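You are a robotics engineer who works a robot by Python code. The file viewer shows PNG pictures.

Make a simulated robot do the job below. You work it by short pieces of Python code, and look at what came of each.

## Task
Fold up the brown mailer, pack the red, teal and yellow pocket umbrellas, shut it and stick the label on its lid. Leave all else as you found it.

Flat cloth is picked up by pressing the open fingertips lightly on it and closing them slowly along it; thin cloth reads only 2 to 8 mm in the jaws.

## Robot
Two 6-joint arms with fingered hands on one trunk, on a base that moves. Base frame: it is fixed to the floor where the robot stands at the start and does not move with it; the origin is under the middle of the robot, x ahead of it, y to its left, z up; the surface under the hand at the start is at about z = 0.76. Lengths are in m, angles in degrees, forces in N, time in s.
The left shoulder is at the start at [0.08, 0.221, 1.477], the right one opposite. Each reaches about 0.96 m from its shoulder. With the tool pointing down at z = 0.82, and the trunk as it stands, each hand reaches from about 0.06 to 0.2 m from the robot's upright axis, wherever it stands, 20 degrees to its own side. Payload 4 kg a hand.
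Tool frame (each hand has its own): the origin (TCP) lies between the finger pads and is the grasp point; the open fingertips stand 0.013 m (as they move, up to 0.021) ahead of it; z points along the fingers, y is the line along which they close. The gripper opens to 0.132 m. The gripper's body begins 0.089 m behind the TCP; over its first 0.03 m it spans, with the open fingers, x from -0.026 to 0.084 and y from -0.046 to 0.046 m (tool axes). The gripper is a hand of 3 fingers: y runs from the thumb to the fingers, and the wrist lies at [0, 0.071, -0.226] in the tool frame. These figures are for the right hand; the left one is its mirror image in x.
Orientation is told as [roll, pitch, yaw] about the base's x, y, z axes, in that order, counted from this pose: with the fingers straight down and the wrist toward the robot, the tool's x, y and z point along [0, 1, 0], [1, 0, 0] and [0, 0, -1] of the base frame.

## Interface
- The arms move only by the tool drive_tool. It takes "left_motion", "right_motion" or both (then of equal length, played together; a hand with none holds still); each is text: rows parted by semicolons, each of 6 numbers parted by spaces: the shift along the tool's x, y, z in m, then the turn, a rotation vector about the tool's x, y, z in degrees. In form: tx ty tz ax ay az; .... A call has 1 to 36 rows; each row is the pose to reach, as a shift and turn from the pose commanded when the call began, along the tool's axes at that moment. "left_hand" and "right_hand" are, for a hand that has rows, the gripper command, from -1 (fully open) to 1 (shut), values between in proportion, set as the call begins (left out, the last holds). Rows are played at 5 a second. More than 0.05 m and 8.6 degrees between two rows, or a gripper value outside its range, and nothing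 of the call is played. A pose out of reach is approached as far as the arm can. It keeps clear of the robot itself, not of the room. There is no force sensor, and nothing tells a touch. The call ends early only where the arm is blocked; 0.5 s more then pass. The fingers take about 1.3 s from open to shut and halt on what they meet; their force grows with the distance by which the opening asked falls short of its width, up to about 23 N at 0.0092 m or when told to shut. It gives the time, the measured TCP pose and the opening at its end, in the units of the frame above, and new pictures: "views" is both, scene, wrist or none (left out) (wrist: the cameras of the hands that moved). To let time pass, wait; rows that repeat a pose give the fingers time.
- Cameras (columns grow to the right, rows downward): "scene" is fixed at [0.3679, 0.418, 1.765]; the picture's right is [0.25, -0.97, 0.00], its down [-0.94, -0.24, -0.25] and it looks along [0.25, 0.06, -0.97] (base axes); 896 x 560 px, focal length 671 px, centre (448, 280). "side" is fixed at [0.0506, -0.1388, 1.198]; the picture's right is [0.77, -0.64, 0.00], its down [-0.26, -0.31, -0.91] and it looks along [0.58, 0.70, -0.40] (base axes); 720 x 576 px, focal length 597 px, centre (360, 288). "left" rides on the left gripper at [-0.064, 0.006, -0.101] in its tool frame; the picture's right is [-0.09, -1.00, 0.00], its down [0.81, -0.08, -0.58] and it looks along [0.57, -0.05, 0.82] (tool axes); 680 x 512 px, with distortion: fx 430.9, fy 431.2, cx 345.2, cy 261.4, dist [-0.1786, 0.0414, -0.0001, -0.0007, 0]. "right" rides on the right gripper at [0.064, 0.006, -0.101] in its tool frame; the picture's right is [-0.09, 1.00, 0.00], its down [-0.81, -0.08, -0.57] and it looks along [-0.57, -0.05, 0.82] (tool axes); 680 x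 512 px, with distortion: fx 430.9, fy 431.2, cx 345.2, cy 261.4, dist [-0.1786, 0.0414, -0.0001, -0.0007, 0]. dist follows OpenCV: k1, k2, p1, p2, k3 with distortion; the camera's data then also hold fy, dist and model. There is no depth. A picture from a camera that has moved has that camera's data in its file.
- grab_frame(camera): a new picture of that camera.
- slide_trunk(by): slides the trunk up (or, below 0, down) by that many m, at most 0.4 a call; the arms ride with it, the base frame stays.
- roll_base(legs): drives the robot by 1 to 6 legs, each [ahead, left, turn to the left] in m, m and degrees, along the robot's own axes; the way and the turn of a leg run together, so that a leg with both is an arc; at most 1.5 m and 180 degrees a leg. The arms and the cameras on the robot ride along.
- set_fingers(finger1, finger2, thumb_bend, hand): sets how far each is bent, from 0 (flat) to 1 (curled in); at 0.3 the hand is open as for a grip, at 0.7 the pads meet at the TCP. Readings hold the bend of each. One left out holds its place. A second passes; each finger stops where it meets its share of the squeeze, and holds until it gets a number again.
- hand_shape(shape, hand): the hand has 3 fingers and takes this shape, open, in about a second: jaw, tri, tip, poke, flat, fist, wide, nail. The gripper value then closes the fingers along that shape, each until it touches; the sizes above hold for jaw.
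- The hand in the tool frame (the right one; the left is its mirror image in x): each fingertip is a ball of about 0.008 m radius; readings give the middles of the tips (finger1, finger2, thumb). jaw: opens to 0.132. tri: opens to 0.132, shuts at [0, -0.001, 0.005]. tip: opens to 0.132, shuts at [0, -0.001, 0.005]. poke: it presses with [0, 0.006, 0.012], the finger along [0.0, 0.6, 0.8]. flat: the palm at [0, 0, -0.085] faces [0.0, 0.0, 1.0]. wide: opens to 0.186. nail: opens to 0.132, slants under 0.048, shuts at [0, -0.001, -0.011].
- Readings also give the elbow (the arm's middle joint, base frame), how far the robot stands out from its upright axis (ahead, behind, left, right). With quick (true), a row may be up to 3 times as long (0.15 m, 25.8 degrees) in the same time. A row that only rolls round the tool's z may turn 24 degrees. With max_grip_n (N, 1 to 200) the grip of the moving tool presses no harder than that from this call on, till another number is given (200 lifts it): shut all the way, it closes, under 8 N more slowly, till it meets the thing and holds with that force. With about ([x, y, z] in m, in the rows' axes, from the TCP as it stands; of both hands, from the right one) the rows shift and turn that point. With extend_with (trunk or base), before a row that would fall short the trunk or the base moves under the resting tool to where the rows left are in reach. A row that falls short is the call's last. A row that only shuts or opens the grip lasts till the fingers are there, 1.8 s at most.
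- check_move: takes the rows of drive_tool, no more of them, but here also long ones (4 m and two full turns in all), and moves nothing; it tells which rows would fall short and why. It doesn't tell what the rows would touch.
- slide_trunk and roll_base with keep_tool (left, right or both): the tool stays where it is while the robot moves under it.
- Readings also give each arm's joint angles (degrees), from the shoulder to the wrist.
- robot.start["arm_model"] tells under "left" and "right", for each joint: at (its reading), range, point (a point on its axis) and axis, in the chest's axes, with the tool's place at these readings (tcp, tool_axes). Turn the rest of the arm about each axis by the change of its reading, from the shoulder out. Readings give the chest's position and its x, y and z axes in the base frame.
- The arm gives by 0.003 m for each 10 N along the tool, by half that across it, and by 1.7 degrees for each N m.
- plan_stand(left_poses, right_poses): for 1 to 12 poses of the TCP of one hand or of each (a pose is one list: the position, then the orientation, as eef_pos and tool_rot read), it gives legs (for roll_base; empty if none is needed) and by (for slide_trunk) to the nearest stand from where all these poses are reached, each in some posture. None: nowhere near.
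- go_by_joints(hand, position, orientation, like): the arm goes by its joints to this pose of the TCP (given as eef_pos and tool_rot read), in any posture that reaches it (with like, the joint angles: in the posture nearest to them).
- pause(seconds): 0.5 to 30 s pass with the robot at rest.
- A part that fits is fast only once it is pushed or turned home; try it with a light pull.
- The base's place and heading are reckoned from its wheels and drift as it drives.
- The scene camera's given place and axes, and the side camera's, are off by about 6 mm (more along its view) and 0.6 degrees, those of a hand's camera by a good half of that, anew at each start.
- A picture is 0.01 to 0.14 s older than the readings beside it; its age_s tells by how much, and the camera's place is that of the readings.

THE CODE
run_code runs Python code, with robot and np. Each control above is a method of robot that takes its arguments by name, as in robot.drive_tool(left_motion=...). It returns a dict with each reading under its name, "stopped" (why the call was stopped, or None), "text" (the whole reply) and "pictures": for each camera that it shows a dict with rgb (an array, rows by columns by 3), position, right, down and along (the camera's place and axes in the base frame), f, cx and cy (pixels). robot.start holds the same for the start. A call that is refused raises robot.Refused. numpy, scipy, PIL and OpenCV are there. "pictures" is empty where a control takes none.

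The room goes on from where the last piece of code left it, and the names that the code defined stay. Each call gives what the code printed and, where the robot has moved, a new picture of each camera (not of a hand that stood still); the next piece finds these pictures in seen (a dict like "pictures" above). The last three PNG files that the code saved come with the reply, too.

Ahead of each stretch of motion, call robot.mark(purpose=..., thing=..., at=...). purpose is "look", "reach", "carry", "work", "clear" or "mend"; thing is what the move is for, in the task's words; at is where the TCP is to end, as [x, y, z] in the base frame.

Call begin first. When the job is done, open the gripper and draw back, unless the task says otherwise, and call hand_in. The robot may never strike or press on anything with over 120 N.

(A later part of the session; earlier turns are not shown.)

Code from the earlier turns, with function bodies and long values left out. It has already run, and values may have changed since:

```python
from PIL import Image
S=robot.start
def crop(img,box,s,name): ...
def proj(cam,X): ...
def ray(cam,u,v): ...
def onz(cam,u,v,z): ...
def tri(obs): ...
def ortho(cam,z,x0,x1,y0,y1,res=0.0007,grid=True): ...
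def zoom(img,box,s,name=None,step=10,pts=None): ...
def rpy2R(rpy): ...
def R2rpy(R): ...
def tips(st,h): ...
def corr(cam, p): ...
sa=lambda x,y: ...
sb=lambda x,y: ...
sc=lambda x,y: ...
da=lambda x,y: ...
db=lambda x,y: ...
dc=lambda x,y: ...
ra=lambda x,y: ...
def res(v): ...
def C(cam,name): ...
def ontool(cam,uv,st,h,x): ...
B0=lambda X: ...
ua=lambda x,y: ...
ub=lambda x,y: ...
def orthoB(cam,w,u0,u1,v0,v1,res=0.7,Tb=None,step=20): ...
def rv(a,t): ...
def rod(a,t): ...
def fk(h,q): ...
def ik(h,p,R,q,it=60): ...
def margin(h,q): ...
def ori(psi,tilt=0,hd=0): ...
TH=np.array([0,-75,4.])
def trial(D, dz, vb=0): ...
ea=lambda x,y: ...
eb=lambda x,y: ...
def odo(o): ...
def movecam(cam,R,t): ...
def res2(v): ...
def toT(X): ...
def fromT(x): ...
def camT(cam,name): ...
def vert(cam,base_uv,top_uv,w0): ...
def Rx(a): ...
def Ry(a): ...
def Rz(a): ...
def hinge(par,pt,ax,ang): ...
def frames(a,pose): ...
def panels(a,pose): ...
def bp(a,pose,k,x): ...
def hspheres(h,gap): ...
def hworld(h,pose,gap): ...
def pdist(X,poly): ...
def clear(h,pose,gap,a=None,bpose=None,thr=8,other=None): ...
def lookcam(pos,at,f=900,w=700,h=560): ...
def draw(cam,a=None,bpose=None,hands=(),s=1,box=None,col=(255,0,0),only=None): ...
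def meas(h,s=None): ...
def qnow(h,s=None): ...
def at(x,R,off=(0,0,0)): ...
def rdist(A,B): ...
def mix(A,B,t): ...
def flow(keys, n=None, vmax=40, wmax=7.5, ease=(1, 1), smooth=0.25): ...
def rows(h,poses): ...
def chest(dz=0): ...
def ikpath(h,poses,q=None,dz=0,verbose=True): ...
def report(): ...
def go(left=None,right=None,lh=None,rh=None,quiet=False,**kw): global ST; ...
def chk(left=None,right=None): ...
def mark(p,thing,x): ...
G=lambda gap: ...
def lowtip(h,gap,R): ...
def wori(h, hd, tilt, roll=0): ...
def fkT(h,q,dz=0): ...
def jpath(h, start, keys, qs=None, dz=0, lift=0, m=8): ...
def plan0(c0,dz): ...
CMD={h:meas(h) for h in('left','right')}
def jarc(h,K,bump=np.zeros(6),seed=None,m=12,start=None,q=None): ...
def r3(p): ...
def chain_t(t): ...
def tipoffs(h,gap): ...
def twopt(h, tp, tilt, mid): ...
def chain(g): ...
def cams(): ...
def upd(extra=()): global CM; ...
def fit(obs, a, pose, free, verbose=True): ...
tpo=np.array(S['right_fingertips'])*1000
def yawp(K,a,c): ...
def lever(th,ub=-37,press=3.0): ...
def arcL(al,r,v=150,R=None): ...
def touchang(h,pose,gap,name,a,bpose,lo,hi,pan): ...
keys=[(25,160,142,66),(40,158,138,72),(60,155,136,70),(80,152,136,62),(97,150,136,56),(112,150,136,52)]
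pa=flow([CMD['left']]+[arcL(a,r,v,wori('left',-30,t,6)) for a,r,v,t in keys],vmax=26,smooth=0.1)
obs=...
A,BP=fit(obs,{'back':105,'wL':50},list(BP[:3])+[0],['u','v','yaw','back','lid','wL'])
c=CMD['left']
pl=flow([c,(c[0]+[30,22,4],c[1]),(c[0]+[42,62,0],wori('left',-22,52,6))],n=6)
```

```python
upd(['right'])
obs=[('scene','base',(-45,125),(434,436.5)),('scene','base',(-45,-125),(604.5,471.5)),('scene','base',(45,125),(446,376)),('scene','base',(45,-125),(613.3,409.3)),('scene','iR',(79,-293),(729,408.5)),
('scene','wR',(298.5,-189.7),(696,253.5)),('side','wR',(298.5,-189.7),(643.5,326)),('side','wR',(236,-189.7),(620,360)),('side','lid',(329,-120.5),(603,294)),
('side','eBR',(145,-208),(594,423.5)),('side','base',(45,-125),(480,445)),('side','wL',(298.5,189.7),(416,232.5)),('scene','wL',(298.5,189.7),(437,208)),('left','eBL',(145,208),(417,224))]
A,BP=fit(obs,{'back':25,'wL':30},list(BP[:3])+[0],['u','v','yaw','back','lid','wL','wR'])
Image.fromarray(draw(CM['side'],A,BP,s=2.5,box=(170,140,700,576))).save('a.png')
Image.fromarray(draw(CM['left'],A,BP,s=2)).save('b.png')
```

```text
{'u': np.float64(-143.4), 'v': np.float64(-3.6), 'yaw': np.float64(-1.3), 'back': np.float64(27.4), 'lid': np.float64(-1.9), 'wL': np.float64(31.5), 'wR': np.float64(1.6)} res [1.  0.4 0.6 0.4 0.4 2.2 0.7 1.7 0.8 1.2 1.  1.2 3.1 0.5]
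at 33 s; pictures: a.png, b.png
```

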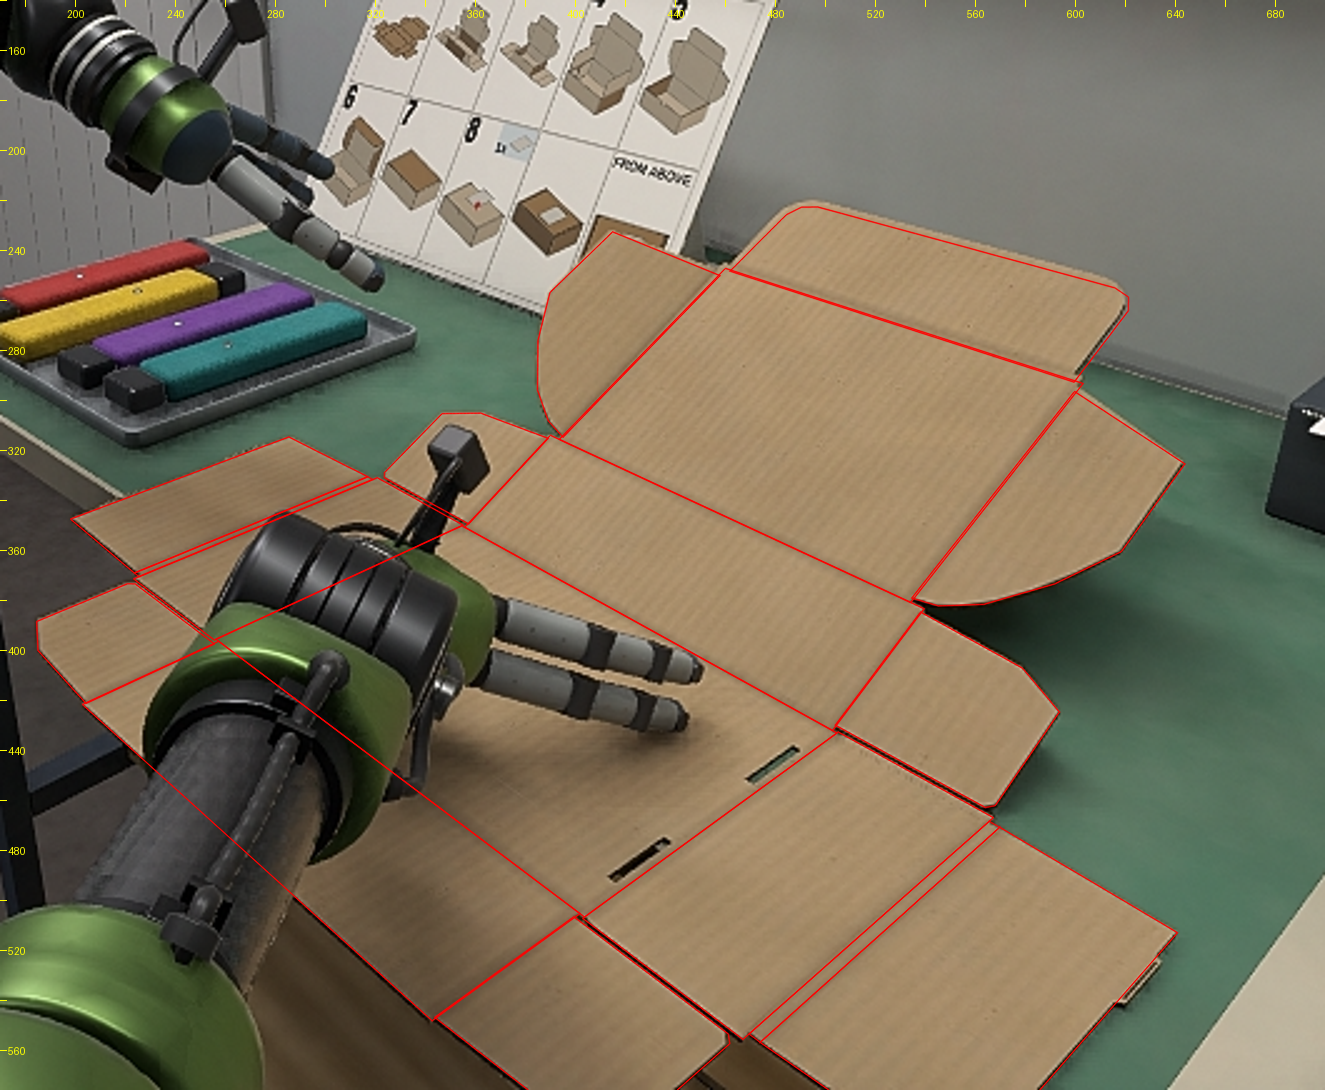

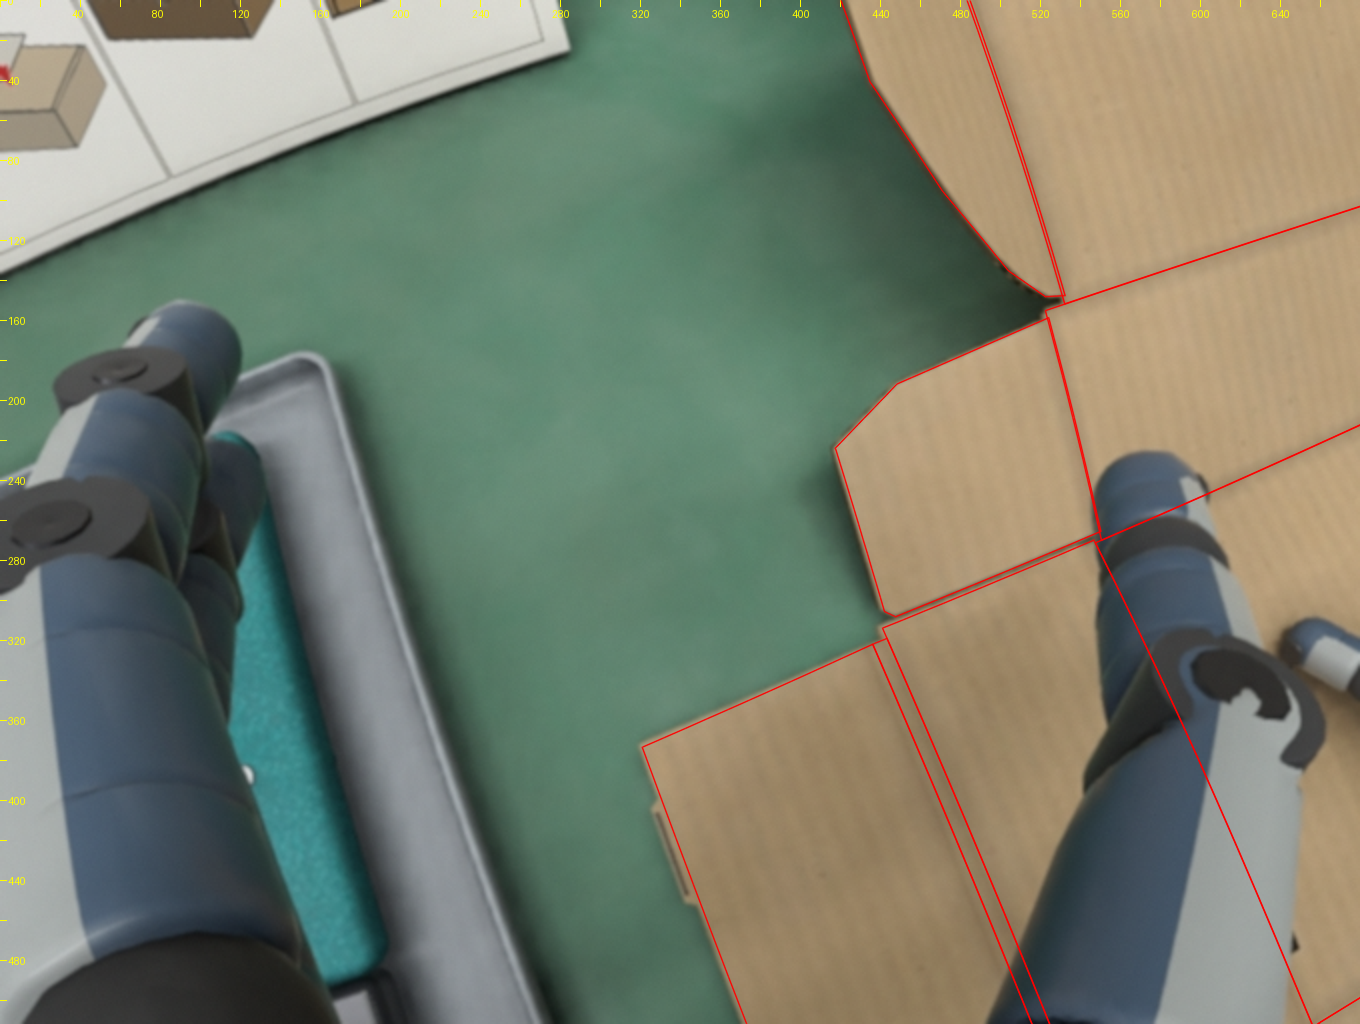

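```python
BF=list(BP[:3])+[0]
def bx(x,bp_=None): b=bp_ or BF; return Rz(b[2])@np.array(x,float)+[b[0],b[1],0]
CL=np.array([0,0,5.])
def frontK(beta,t,r=56,v=50,d=21,hd=-35):
    b=np.radians(beta); return at(bx([-85-r*np.cos(b)-d*np.sin(b),v,r*np.sin(b)-d*np.cos(b)]),wori('left',hd,t),CL)
prr=[twopt('right',tpo,t,[-117+(58-t)*0.14,0,3.6]) for t in np.linspace(58,8,9)[1:]]
pl=flow([CMD['left'],at(bx([-120,215,120]),wori('left',-28,58),CL),at(bx([-205,110,35]),wori('left',-35,68),CL),at(bx([-195,70,-30]),wori('left',-35,72),CL),frontK(-4,72)],smooth=0.1)
Q=ikpath('left',pl); ikpath('right',prr)
for i,p in enumerate(pl): print(i,p[0].round(0),clear('left',p,132 if i<3 else 60 if i<6 else 4,A,BF,thr=12,other=(prr[min(i,7)],132)))
for b,t in[(0,72),(30,70),(60,66),(90,60),(130,52),(160,46),(175,44)]:
    K=frontK(b,t); q=ikpath('left',[K],q=Q[-1],verbose=False)[-1]
    print(b,q.round(0),touchang('left',K,4,'front',A,BF,b-30,min(b+25,180),['front','eFL']),clear('left',K,4,{**A,'front':b},BF,thr=8,other=(prr[-1],132)),'|',clear('right',prr[-1],132,{**A,'front':b},BF,thr=-0))
chk(pl,prr)
```

```text
left 15 rows; end q [ 17. -33.  92.  77. -85. -18.] margins [ 43.  26.  23.  87. -12. 137.] min|q6| 85 step 18 err 0.0001 elbow [-686.  156.  252.]
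right 8 rows; end q [-24.   8.  91.  35. -79. 105.] margins [ 71.  53.  45. 129.  36.  67.] min|q6| 30 step 9 err 0.0000 elbow [-447. -204.  221.]
0 [-48. 259. 146.] 
1 [-77. 253. 143.] 
2 [-115.  245.  139.] 
3 [-154.  238.  134.] 
4 [-192.  230.  130.] 
5 [-230.  222.  126.] 
6 [-266.  210.  118.] 
7 [-288.  186.   97.] 
8 [-310.  160.   76.] 
9 [-331.  135.   55.] 
10 [-348.  110.   30.] 
11 [-344.   89.   -3.] 
12 [-328.   69.  -27.] front/f1:9 front/f1tip:11
13 [-301.   58.  -25.] front/f1:-11 front/f1tip:5 eFL/f1:4
14 [-286.   52.  -23.] front/f1:-13 front/f1tip:4 front/f2:6 front/th:9 eFL/f1:5 eFL/f2:11
0 [ 17. -33.  93.  77. -86. -18.] 15.0 front/f1:-12 front/f1tip:0 front/f2:3 front/th:6 eFL/f1:6 | base/thtip:-6 base/f2tip:-6 base/f1tip:-3 base/th:-1 base/f2:-1 table/thtip:-4 table/f2tip:-3
30 [ 17. -37. 102.  75. -86. -11.] 38.0 front/f1:-11 front/f1tip:-3 | base/thtip:-6 base/f2tip:-6 base/f1tip:-3 base/th:-1 base/f2:-1 table/thtip:-4 table/f2tip:-3
60 [ 13. -37. 111.  73. -84.   0.] 62.0 front/f1:-3 front/f1tip:-2 | base/thtip:-6 base/f2tip:-6 base/f1tip:-3 base/th:-1 base/f2:-1 table/thtip:-4 table/f2tip:-3
90 [  7. -35. 116.  68. -83.  14.] 89.0 front/f1tip:1 front/f1:2 | base/thtip:-6 base/f2tip:-6 base/f1tip:-3 base/th:-1 base/f2:-1 table/thtip:-4 table/f2tip:-3
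130 [  2. -27. 117.  62. -84.  30.] 123.0 front/f2tip:6 front/f2:8 | base/thtip:-6 base/f2tip:-6 base/f1tip:-3 base/th:-1 base/f2:-1 table/thtip:-4 table/f2tip:-3
160 [ -0. -21. 113.  58. -86.  37.] 155.0 front/f2tip:4 front/f2:7 | base/thtip:-6 base/f2tip:-6 base/f1tip:-3 base/th:-1 base/f2:-1 table/thtip:-4 table/f2tip:-3
175 [ -1. -19. 110.  56. -86.  38.] 171.0 front/f2tip:4 front/f2:6 hand/f1:5 | base/thtip:-6 base/f2tip:-6 base/f1tip:-3 base/th:-1 base/f2:-1 table/thtip:-4 table/f2tip:-3
left hand would fall short: row 5, 6, 7, 8, 9, 10, 11, 12, 13, 14, 15 (row 5: joint 5 at its end (1 is at the shoulder); short by 0.008 m and 0.0 degrees; the last pose is in reach with the trunk moved by 0.1 m; with extend_with the robot looks for a place from which the rows are in reach)
left fingertips at the last pose, as now bent (base frame): [[0.345, 0.415, 0.749], [0.339, 0.419, 0.726], [0.264, 0.289, 0.737]]
right fingertips at the last pose, as now bent (base frame): [[0.51, 0.244, 0.769], [0.486, 0.241, 0.766], [0.475, 0.391, 0.767]]
at 33 s; pictures: scene, side
```

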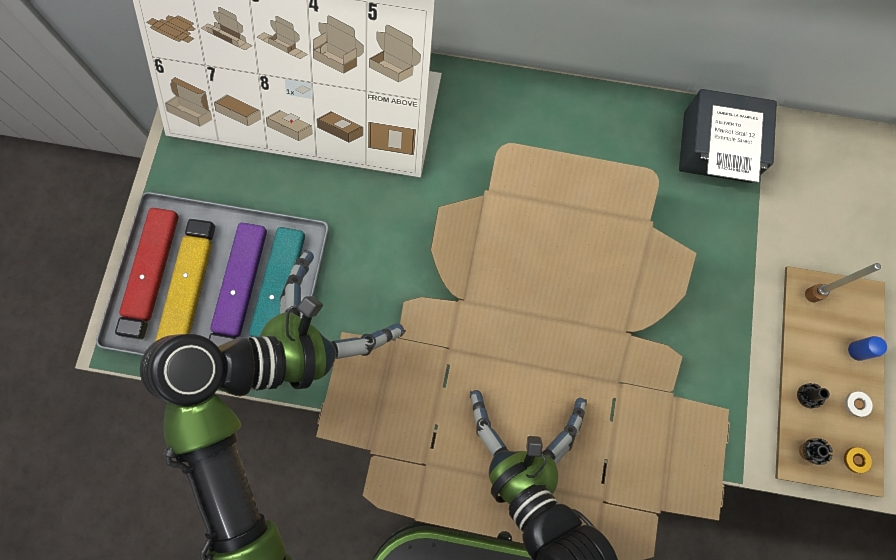

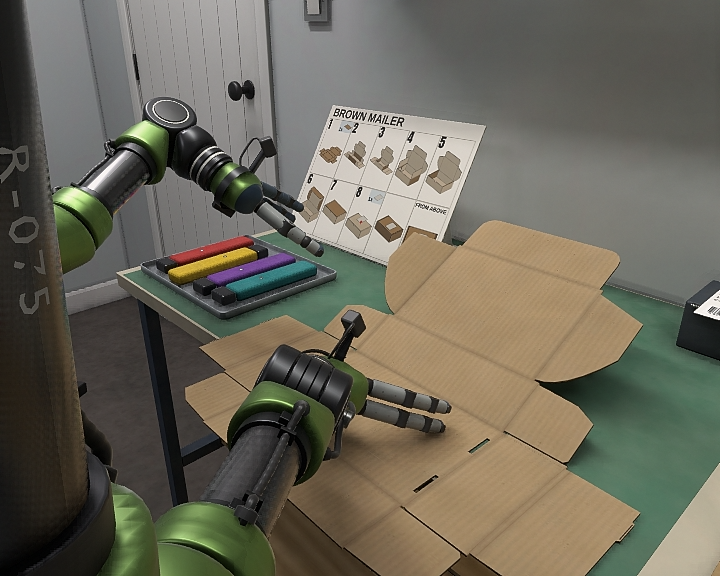

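```python
K1=at(bx([-178,95,60]),wori('left',-28,52),CL)
keys=jarc('left',K1,m=6)+[at(bx([-190,62,-5]),wori('left',-33,60),CL),at(bx([-180,52,-30]),wori('left',-33,64),CL),frontK(-6,66,hd=-33)]
pl=flow(keys,smooth=0.1); Q=ikpath('left',pl)
for i,p in enumerate(pl): print(i,p[0].round(0),Q[i].round(0),clear('left',p,132 if i<3 else 60 if i<6 else 4,A,BF,thr=12,other=(prr[min(i,7)],132)))
arc=[frontK(b,t,v=v,hd=-33,d=d) for b,t,v,d in[(15,66,50,21),(40,66,50,21),(65,64,50,21),(90,60,52,20),(110,56,54,18),(130,52,56,15)]]
pa=flow([pl[-1]]+arc,vmax=22,smooth=0.05,ease=(0,1)); ikpath('left',pa,q=Q[-1])
chk(pl+pa,prr)
```

```text
left 14 rows; end q [ 12. -35.  97.  75. -79.  -9.] margins [ 78.  20.  23.  89.   9. 138.] min|q6| 79 step 11 err 0.0001 elbow [-700.  170.  257.]
0 [-44. 255. 139.] [  29.    2.  106.   62. -106.   34.] 
1 [-66. 242. 123.] [  29.   -2.  107.   61. -106.   32.] 
2 [-96. 224. 105.] [  29.   -7.  110.   61. -104.   30.] 
3 [-128.  206.   89.] [  29.  -13.  112.   61. -103.   27.] 
4 [-160.  187.   77.] [  29.  -18.  114.   61. -102.   25.] 
5 [-194.  168.   68.] [  29.  -24.  117.   61. -101.   22.] 
6 [-228.  149.   61.] [  29.  -30.  119.   61. -100.   19.] 
7 [-263.  130.   59.] [ 29. -36. 122.  60. -98.  17.] 
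8 [-297.  111.   61.] [ 28. -42. 124.  60. -97.  14.] 
9 [-325.   91.   50.] [ 28. -46. 123.  61. -95.   8.] 
10 [-332.   74.   15.] [ 26. -44. 113.  63. -92.  -2.] 
11 [-328.   58.  -20.] [ 20. -41. 102.  69. -85. -10.] front/f1:4 front/f1tip:5
12 [-301.   53.  -26.] [ 14. -37.  98.  74. -80. -10.] front/f1:-12 front/f1tip:8 front/f2:9 eFL/f1:10
13 [-285.   52.  -25.] [ 12. -35.  97.  75. -79.  -9.] front/f1:-11 front/f2:2 front/f1tip:6 front/th:8 eFL/f1:8 eFL/f2:9
left 8 rows; end q [  3. -27. 116.  62. -83.  30.] margins [ 95.  27.  29.  89.  32. 142.] min|q6| 80 step 8 err 0.0000 elbow [-658.  198.  236.]
left hand would fall short: row 6, 7, 8, 9, 10, 11, 12, 13, 14, 15, 16, 17, 18, 19, 20, 21, 22 (row 6: the arm would meet the robot's body; short by 0.01 m and 0.0 degrees; another posture of the arm reaches the last pose; with extend_with the robot looks for a place from which the rows are in reach)
left fingertips at the last pose, as now bent (base frame): [[0.424, 0.425, 0.824], [0.411, 0.432, 0.805], [0.345, 0.298, 0.815]]
right fingertips at the last pose, as now bent (base frame): [[0.51, 0.244, 0.769], [0.486, 0.241, 0.766], [0.475, 0.391, 0.767]]
at 33 s; pictures: scene, side
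```

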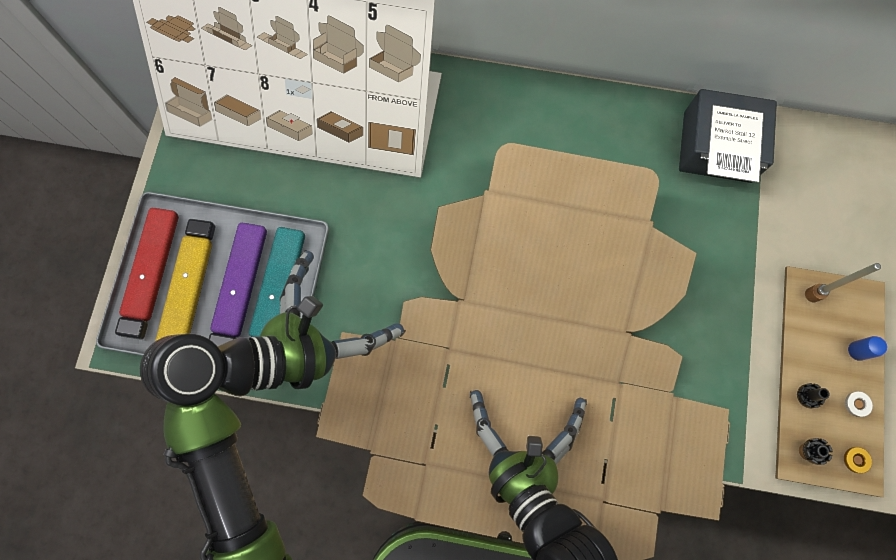

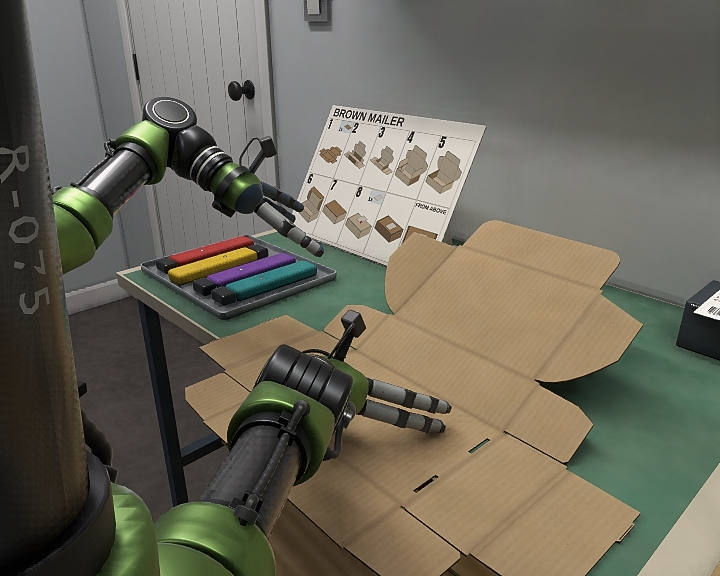

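```python
def elb(h,Q,dz=0):
    cp,Rc=chest(dz); E=np.array([toT(cp+Rc@fk(h,q)[2][2]) for q in Q]); ax=toT(cp); return E,np.linalg.norm((E-ax)[:,:2],axis=1)
print('fail at',elb('left',Q)[1].round(0)[3:7],elb('left',Q)[0].round(0)[4:6])
for dz in(0.06,0.10,0.13):
    q=ikpath('left',[CMD['left']],dz=dz,verbose=False)[-1]
    hd=-20
    keys=[CMD['left'],at(bx([-60,105,95]),wori('left',hd,50),CL),at(bx([-180,62,45]),wori('left',hd,52),CL),at(bx([-188,54,-8]),wori('left',hd,58),CL),at(bx([-178,52,-30]),wori('left',hd,62),CL),frontK(-6,64,hd=hd)]
    pl=flow(keys,smooth=0.1)+[frontK(b,t,v=v,hd=hd,d=d) for b,t,v,d in[(15,64,50,21),(40,64,50,21),(65,64,50,21),(90,60,52,20),(110,56,54,18),(130,52,56,15),(170,46,60,15)]]
    Q2=ikpath('left',pl,q=q,dz=dz); print(elb('left',Q2,dz)[1].round(0),Q2[:,0].round(0))
    for h,s in(('left',1),('right',-1)):
        for hd in(0,20):
            Q3=ikpath(h,[at(bx([-62,245*s,-12]),wori(h,hd*s,58,6),TH)],q=[40,0,80,60,-80,0],dz=dz); print('  side',h,hd,elb(h,Q3,dz)[1].round(0))
```

```text
fail at [199. 179. 164. 156.] [[-594.  165.  220.]
 [-626.  148.  230.]]
left 21 rows; end q [ -6. -23. 102.  59. -61.  37.] margins [ 79.  21.  31.  60.  14. 135.] min|q6| 37 step 22 err 0.0001 elbow [-633.  216.  288.]
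[264. 241. 215. 196. 187. 192. 210. 227. 253. 294. 326. 325. 288. 274.
 287. 292. 287. 274. 260. 247. 231.] [ 28.  27.  25.  22.  19.  14.   9.   6.   2.  -7. -18. -25. -16. -13.
 -14. -14. -11.  -9.  -7.  -6.  -6.]
left 1 rows; end q [ 55. -18.  87.  61. -89.  -5.] margins [ 52.  48.  60. 103.  26. 167.] min|q6| 89 step 0 err 0.0000 elbow [-568.  140.  279.]
  side left 0 [157.]
left 1 rows; end q [ 50. -29.  94.  69. -66.   1.] margins [ 57.  37.  53.  95.  49. 171.] min|q6| 66 step 0 err 0.0000 elbow [-618.   93.  300.]
  side left 20 [107.]
right 1 rows; end q [ 49. -22.  90.  62. -85.  -4.] margins [ 58.  44.  57. 102.  30. 168.] min|q6| 85 step 0 err 0.0001 elbow [-593. -159.  284.]
  side right 0 [146.]
right 1 rows; end q [ 41. -32.  96.  72. -60.   2.] margins [ 66.  34.  51.  92.  55. 170.] min|q6| 60 step 0 err 0.0000 elbow [-651. -126.  309.]
  side right 20 [124.]
left 21 rows; end q [ -6. -21.  93.  63. -58.  30.] margins [ 79.  24.  38.  52.  17. 142.] min|q6| 38 step 23 err 0.0001 elbow [-619.  214.  324.]
[264. 242. 216. 197. 188. 192. 208. 223. 246. 284. 312. 308. 272. 260.
 272. 279. 275. 265. 253. 242. 228.] [ 28.  27.  25.  22.  19.  14.   9.   6.   2.  -7. -18. -25. -16. -13.
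 -14. -14. -11.  -9.  -7.  -6.  -6.]
left 1 rows; end q [ 55. -15.  77.  61. -85. -11.] margins [ 52.  51.  70. 103.  30. 161.] min|q6| 85 step 0 err 0.0000 elbow [-555.  158.  315.]
  side left 0 [177.]
left 1 rows; end q [ 50. -25.  84.  72. -64.  -5.] margins [ 57.  41.  63.  92.  51. 167.] min|q6| 64 step 0 err 0.0000 elbow [-604.  109.  332.]
  side left 20 [122.]
right 1 rows; end q [ 49. -18.  80.  63. -82. -10.] margins [ 58.  48.  67. 101.  33. 162.] min|q6| 82 step 0 err 0.0001 elbow [-579. -176.  319.]
  side right 0 [164.]
right 1 rows; end q [ 41. -28.  86.  75. -58.  -5.] margins [ 66.  38.  61.  89.  57. 167.] min|q6| 58 step 0 err 0.0000 elbow [-635. -141.  339.]
  side right 20 [132.]
left 21 rows; end q [ -6. -19.  86.  66. -56.  25.] margins [ 79.  27.  44.  47.  20. 139.] min|q6| 40 step 24 err 0.0001 elbow [-606.  213.  351.]
[267. 245. 219. 200. 190. 193. 206. 219. 240. 275. 301. 293. 259. 249.
 261. 268. 266. 257. 247. 237. 226.] [ 28.  27.  25.  22.  19.  14.   9.   6.   2.  -7. -19. -25. -16. -13.
 -14. -14. -12.  -9.  -7.  -6.  -6.]
left 1 rows; end q [ 55. -11.  68.  62. -83. -16.] margins [ 52.  55.  66. 102.  32. 156.] min|q6| 83 step 0 err 0.0001 elbow [-543.  174.  343.]
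  side left 0 [196.]
left 1 rows; end q [ 50. -22.  76.  74. -63. -11.] margins [ 57.  44.  71.  90.  52. 161.] min|q6| 63 step 0 err 0.0000 elbow [-591.  124.  356.]
  side left 20 [138.]
right 1 rows; end q [ 49. -15.  71.  63. -80. -15.] margins [ 58.  51.  69. 101.  35. 157.] min|q6| 80 step 0 err 0.0001 elbow [-566. -191.  345.]
  side right 0 [181.]
right 1 rows; end q [ 41. -25.  78.  78. -57. -11.] margins [ 66.  41.  69.  86.  58. 161.] min|q6| 57 step 0 err 0.0000 elbow [-620. -154.  361.]
  side right 20 [142.]
at 33 s; pictures: none, as the robot has not moved
```

```python
hd=-22
keys=[CMD['left'],at(bx([-50,100,95]),wori('left',hd,50),CL),at(bx([-178,60,45]),wori('left',hd,50),CL),at(bx([-186,56,-8]),wori('left',hd,56),CL),at(bx([-177,54,-31]),wori('left',hd,60),CL),frontK(-6,62,v=54,hd=hd)]
pl=flow(keys,smooth=0.1,vmax=36,ease=(1,0))
arc=[frontK(b,t,v=v,hd=hd,d=d) for b,t,v,d in[(15,63,54,21),(40,63,54,21),(65,62,54,21),(90,59,56,20),(110,56,58,18),(130,52,60,14)]]
pa=flow([pl[-1]]+arc,vmax=22,smooth=0.05,ease=(0,1))
Q=ikpath('left',pl+pa); print(elb('left',Q)[1].round(0),Q[:,0].round(0))
for i,p in enumerate(pl): print(i,p[0].round(0),clear('left',p,132 if i<3 else 60 if i<6 else 4,A,BF,thr=12,other=(prr[min(i,7)],132)))
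print(clear('left',pa[-1],4,{**A,'front':130},BF,thr=12,other=(prr[-1],132)))
chk(pl+pa,prr)
```

```text
left 23 rows; end q [ -3. -31. 119.  60. -67.  37.] margins [ 79.  17.  21.  80.   9. 132.] min|q6| 50 step 14 err 0.0001 elbow [-683.  215.  247.]
[272. 252. 228. 208. 195. 191. 198. 213. 228. 250. 280. 315. 318. 299.
 271. 278. 282. 281. 276. 266. 255. 247. 242.] [ 28.  27.  25.  23.  20.  16.  12.   8.   6.   3.  -2. -10. -12. -10.
  -6.  -6.  -5.  -5.  -4.  -4.  -3.  -3.  -3.]
0 [-42. 252. 145.] 
1 [-60. 234. 139.] 
2 [-84. 210. 132.] 
3 [-108.  186.  125.] 
4 [-131.  162.  117.] 
5 [-155.  138.  110.] 
6 [-179.  115.  103.] 
7 [-206.   96.   94.] 
8 [-237.   87.   82.] 
9 [-268.   78.   70.] 
10 [-299.   69.   58.] 
11 [-325.   61.   39.] 
12 [-330.   59.    5.] front/f1tip:7 front/f1:10
13 [-319.   56.  -26.] front/f1:2 front/f1tip:8
14 [-285.   55.  -24.] front/f1:-11 front/f2:4 front/th:5 front/f1tip:7 eFL/f1:10
front/f2tip:1 front/f1tip:3 front/f2:4 front/f1:5 front/thtip:8 front/th:12
every row is in reach
left fingertips at the last pose, as now bent (base frame): [[0.413, 0.436, 0.823], [0.398, 0.44, 0.804], [0.359, 0.296, 0.814]]
right fingertips at the last pose, as now bent (base frame): [[0.51, 0.244, 0.769], [0.486, 0.241, 0.766], [0.475, 0.391, 0.767]]
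at 33 s; pictures: scene, side
```

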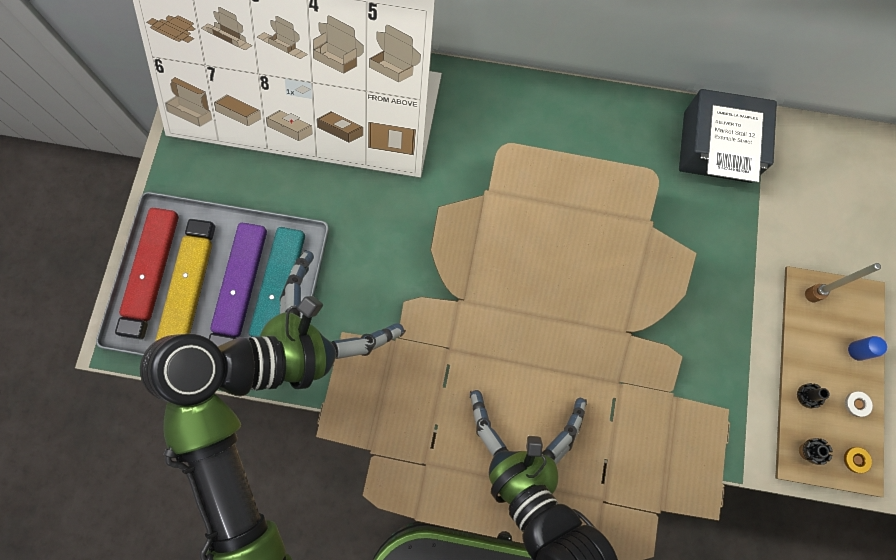

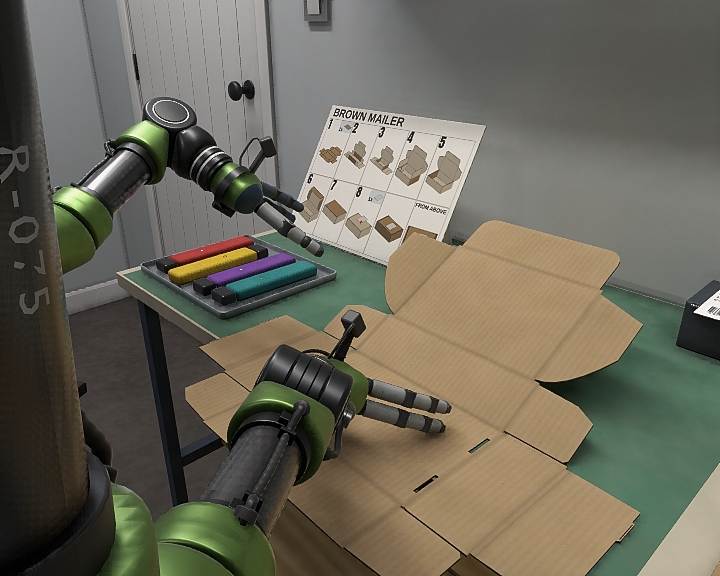

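```python
mark('work','brown mailer front wall',pa[-1][0]); go(pl+pa,prr,lh=G(4))
```

```text
left tcp [-209.3   57.4   56.6] off [-3.9 -1.8  1.7] rot off 0.4 gap 4.1 q [ -4. -32. 119.  60. -66.  37.] tips [[-198.9, 57.5, 64.6], [-211.9, 64.8, 45.5], [-210.6, 54.7, 56.5]]
right tcp [-99.5  -0.7  13.7] off [ 4.8 -0.9  4.8] rot off 0.4 gap 131.2 q [-23.   7.  92.  35. -80. 104.] tips [[-80.6, -73.1, 11.8], [-104.9, -75.9, 8.7], [-105.2, 74.1, 8.1]]
t 37.8 stopped None chest z 1.3489
at 38 s; pictures: scene, right, left, side
```

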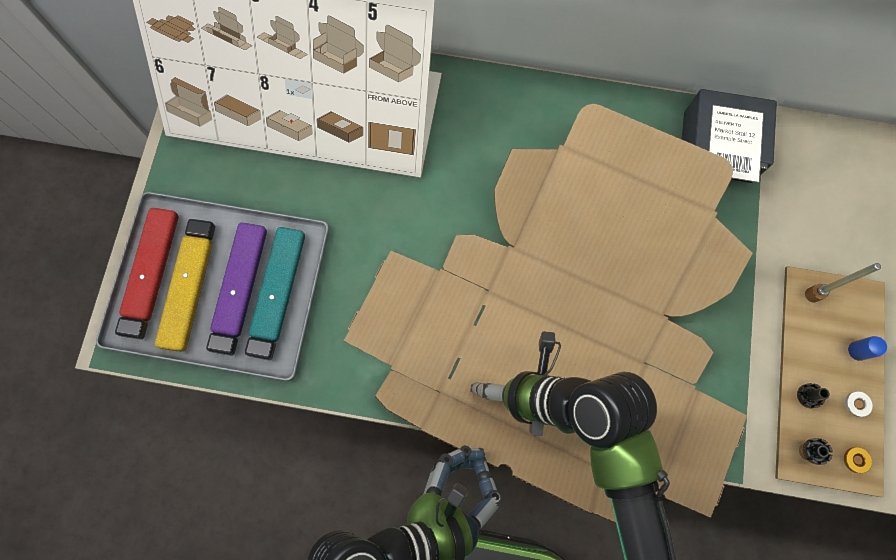

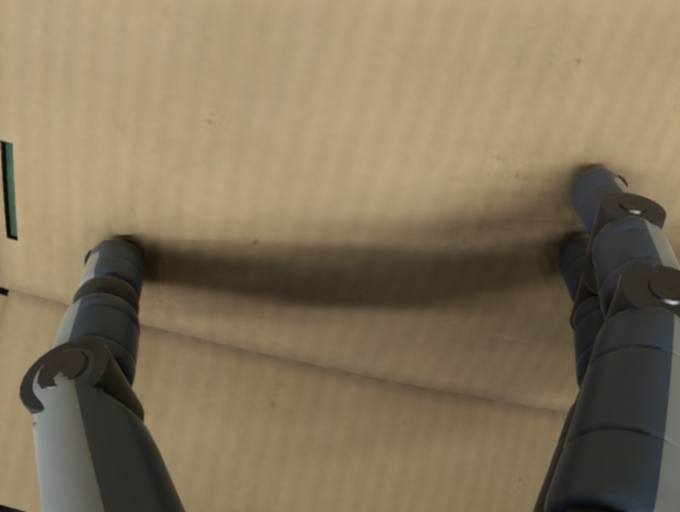

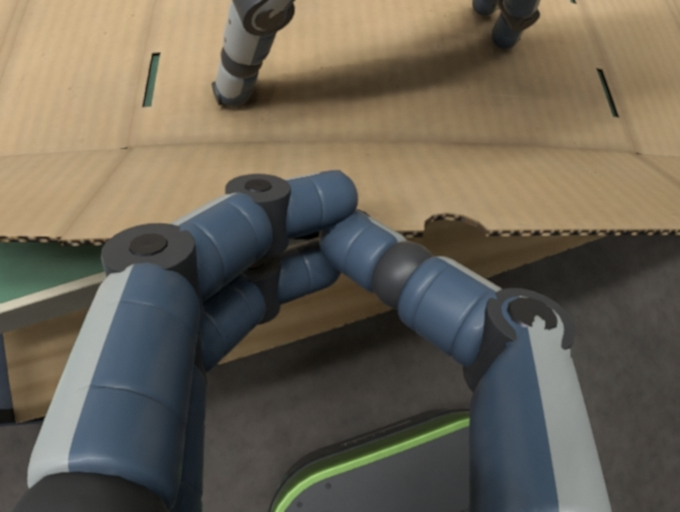

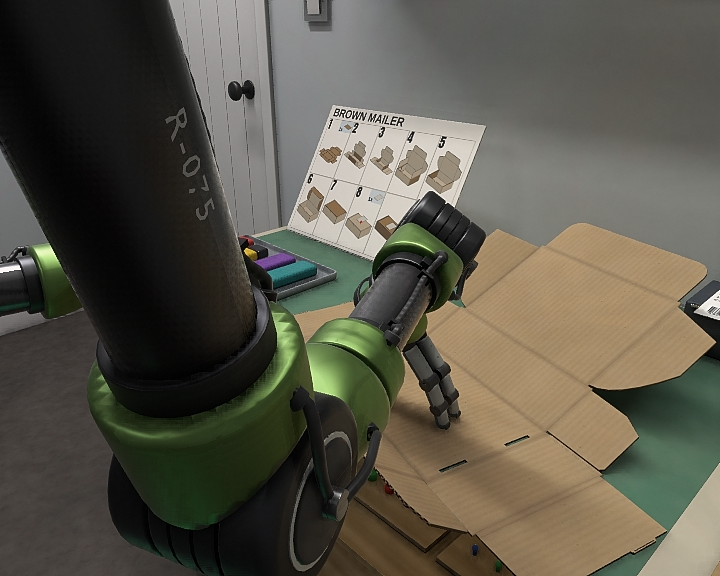

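```python
upd()
obs=[('scene','base',(45,125),(480.3,315)),('scene','base',(-45,125),(454.5,368.5)),('side','base',(45,-125),(517,440.5)),('side','base',(-45,-125),(453,466.3)),('scene','iR',(79,-293),(745.5,415)),('scene','iR',(-79,-293),(712,516.5)),('scene','iL',(79,293),(391.5,252)),('scene','iL',(-79,293),(344.5,341)),
('scene','wR',(298.5,-189.7),(751.5,253.5)),('side','eBR',(145,-208),(638,436)),('scene','wL',(298.5,189.7),(510,149)),('scene','eFL',(-145,208),(376,398)),('left','front',(-153,0),(455,214)),('left','base',(-45,125),(151.5,80)),('left','base',(-45,-125),(608,92))]
A,BP=fit(obs,{**A,'front':40},[-70,-20,-15,0],['u','v','yaw','back','front','wL'])
Image.fromarray(draw(CM['scene'],A,BP,s=2.6,box=(320,80,800,560))).save('a.png')
Image.fromarray(draw(CM['left'],A,BP,s=2)).save('b.png')
Pn=panels(A,BP); print({k:Pn[k].round(0).tolist() for k in('tuck','wR','front','iL','iR')})
```

```text
{'u': np.float64(-72.7), 'v': np.float64(-21.0), 'yaw': np.float64(-15.5), 'back': np.float64(29.9), 'front': np.float64(37.3), 'wL': np.float64(31.0)} res [1.6 1.  0.1 0.2 1.1 1.7 1.6 1.5 2.4 0.7 1.2 2.  0.7 1.8 2.4]
{'tuck': [[184.0, -212.0, 116.0], [235.0, -226.0, 145.0], [245.0, -223.0, 149.0], [251.0, -215.0, 151.0], [304.0, -22.0, 151.0], [304.0, -11.0, 149.0], [297.0, -4.0, 145.0], [246.0, 11.0, 116.0]], 'wR': [[45.0, -178.0, 40.0], [43.0, -191.0, 42.0], [47.0, -211.0, 47.0], [63.0, -238.0, 60.0], [85.0, -261.0, 75.0], [138.0, -276.0, 104.0], [178.0, -214.0, 114.0]], 'front': [[-189.0, -122.0, 0.0], [-248.0, -105.0, 47.0], [-180.0, 142.0, 47.0], [-120.0, 125.0, 0.0]], 'iL': [[-95.0, 208.0, 0.0], [64.0, 164.0, 0.0], [82.0, 240.0, 0.0], [-70.0, 282.0, 0.0]], 'iR': [[-210.0, -206.0, 0.0], [-51.0, -250.0, 0.0], [-75.0, -324.0, 0.0], [-227.0, -282.0, 0.0]]}
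at 38 s; pictures: a.png, b.png
```

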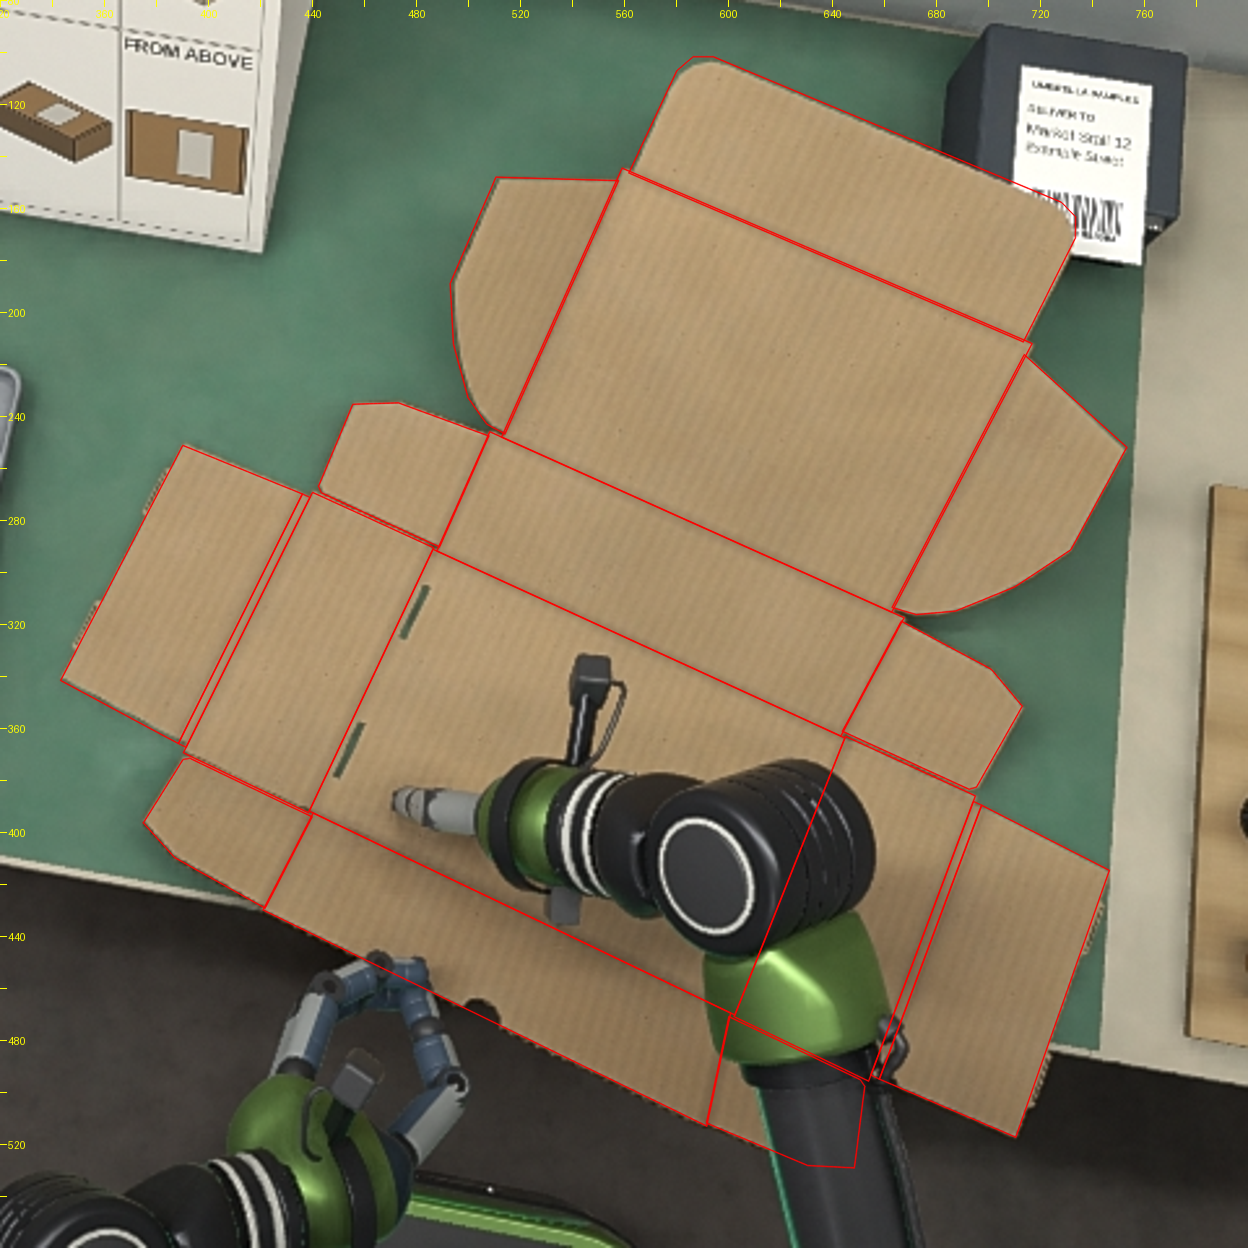

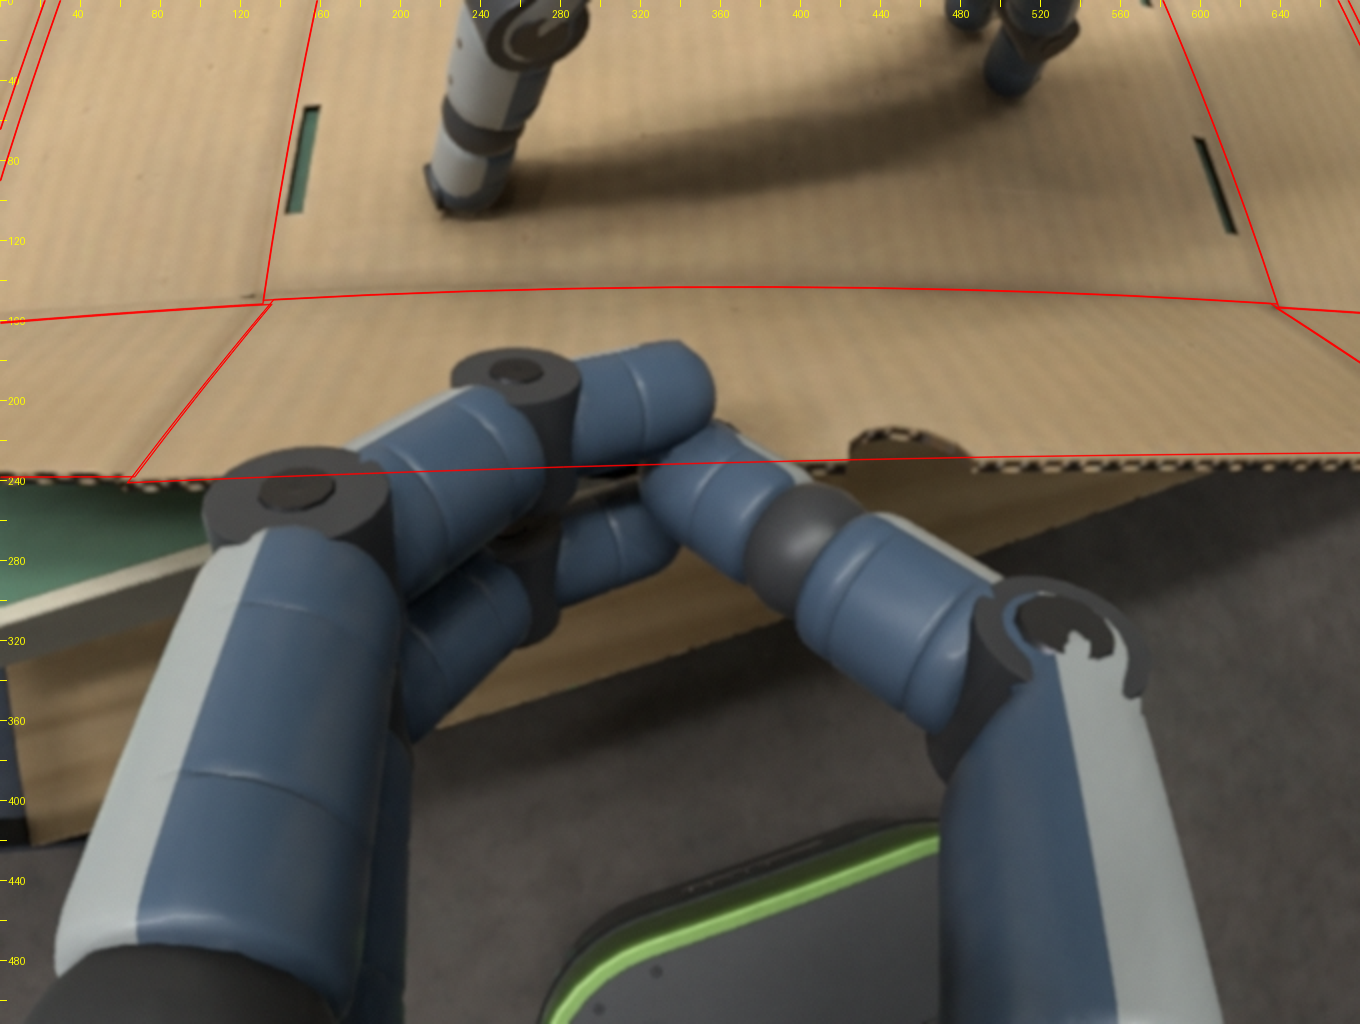

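```python
BF=list(BP[:3])+[0]
c=CMD['left']
K=at([-330,56,-34],wori('left',-24,72),CL)
pl=flow([c,(c[0]+[-30,8,16],c[1]),at([-305,60,25],wori('left',-23,62),CL),K],n=11,smooth=0.1); Q=ikpath('left',pl); print(elb('left',Q)[1].round(0),Q[:,0].round(0))
def hold(h,ub,vb,w,tilt,bp_=None,tp_=None):
    b=bp_ or BF; x=bx([ub,vb,w],b); return yawp(twopt(h,(tpo if h=='right' else tpl) if tp_ is None else tp_,tilt,x),b[2],x)
tpl=np.array(S['left_fingertips'])*1000
c=CMD['right']
pr=[c,c]+flow([c,(c[0]+[6,0,22],c[1]),hold('right',33,0,24,3),hold('right',35,0,2.8,3)],n=9,smooth=0.08); ikpath('right',pr)
print([clear('right',p,132,A,BF,thr=3) for p in pr[3:-1]]); chk(pl,pr)
```

```text
left 11 rows; end q [ 17. -42.  93.  84. -75. -26.] margins [ 90.  20.  24.  79.  40. 135.] min|q6| 62 step 9 err 0.0001 elbow [-733.  141.  282.]
[244. 247. 253. 260. 265. 268. 267. 257. 239. 220. 203.] [-3. -2. -1. -0.  0.  1.  2.  4.  8. 13. 17.]
right 11 rows; end q [-17.  17.  78.  34. -75. 113.] margins [ 83.  74.  55. 129.  33.  57.] min|q6| 75 step 3 err 0.0001 elbow [-387. -196.  240.]
['', '', '', '', '', '', 'base/thtip:0 base/f2tip:0 base/f1tip:1 table/thtip:2 table/f2tip:3']
left hand would fall short: row 11 (row 11: the arm would meet the robot's body; short by 0.003 m and 0.0 degrees; the last pose is in reach with the trunk moved by 0.1 m; with extend_with the robot looks for a place from which the rows are in reach)
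left fingertips at the last pose, as now bent (base frame): [[0.258, 0.36, 0.74], [0.252, 0.364, 0.717], [0.25, 0.355, 0.729]]
right fingertips at the last pose, as now bent (base frame): [[0.563, 0.214, 0.766], [0.539, 0.217, 0.765], [0.568, 0.363, 0.765]]
at 38 s; pictures: scene, side
```

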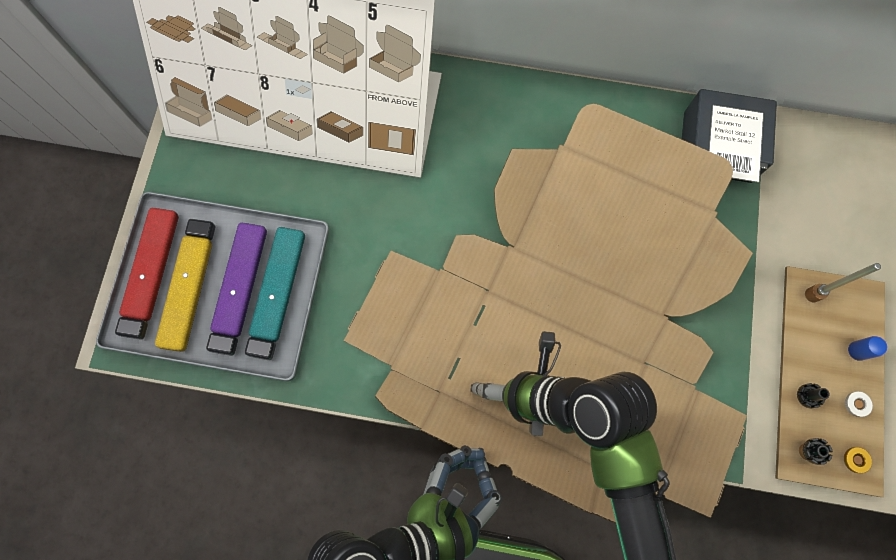

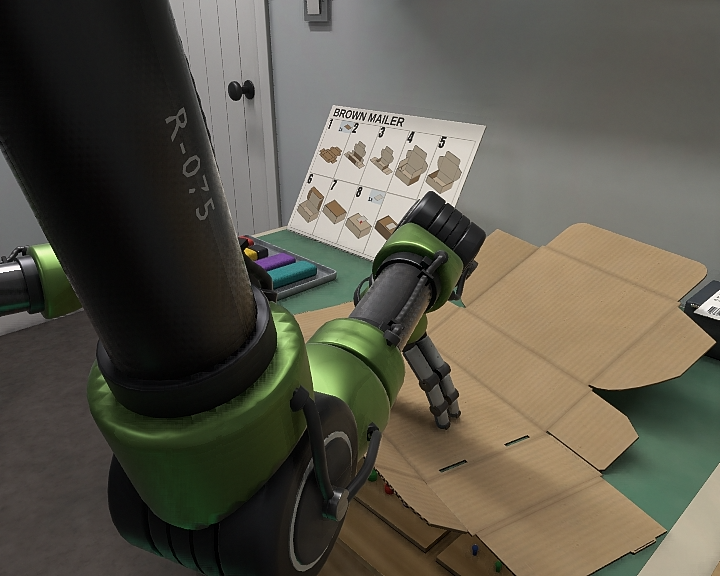

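```python
c=CMD['left']
K=at([-320,50,-34],wori('left',-19,70),CL)
pl=flow([c,(c[0]+[-30,8,16],c[1]),at([-300,56,25],wori('left',-21,60),CL),K],n=11,smooth=0.1); Q=ikpath('left',pl); print(elb('left',Q)[0].round(0)[-3:],Q[:,0].round(0))
r=robot.check_move(left_motion=rows('left',pl),right_motion=rows('right',pr))['text']; print(r[:200])
if 'every row' in r:
    mark('mend','brown mailer',pr[-1][0]); go(pl,pr)
```

```text
left 11 rows; end q [-40. -42.  94. 136. -29. -42.] margins [ 67.  20.  24.  28.  47. 130.] min|q6| 29 step 18 err 0.0001 elbow [-690.  349.  284.]
[[-736.  296.  292.]
 [-712.  327.  287.]
 [-690.  349.  284.]] [ -3.  -2.  -1.  -2.  -4.  -6.  -9. -14. -22. -32. -40.]
every row is in reach
left fingertips at the last pose, as now bent (base frame): [[0.269, 0.355, 0.74], [0.261, 0.359, 0.717], [0.26, 0.35, 0.73]]
right fingertips at the last pose, as now bent (base
left tcp [-326.6   51.8  -32. ] off [-2.2  0.3  0.3] rot off 0.2 gap 5.0 q [-50. -42.  95. 156. -24. -57.] tips [[-315.8, 57.6, -21.6], [-322.9, 61.4, -45.0], [-326.9, 39.5, -33.2]]
right tcp [-32.7 -33.1  12.1] off [ 0.3 -1.4  4.6] rot off 0.2 gap 131.8 q [-17.  16.  80.  34. -76. 114.] tips [[-34.0, -107.9, 8.4], [-57.7, -104.2, 7.9], [-17.4, 41.0, 8.1]]
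t 41.7 stopped None chest z 1.3466
at 42 s; pictures: scene, right, left, side
```

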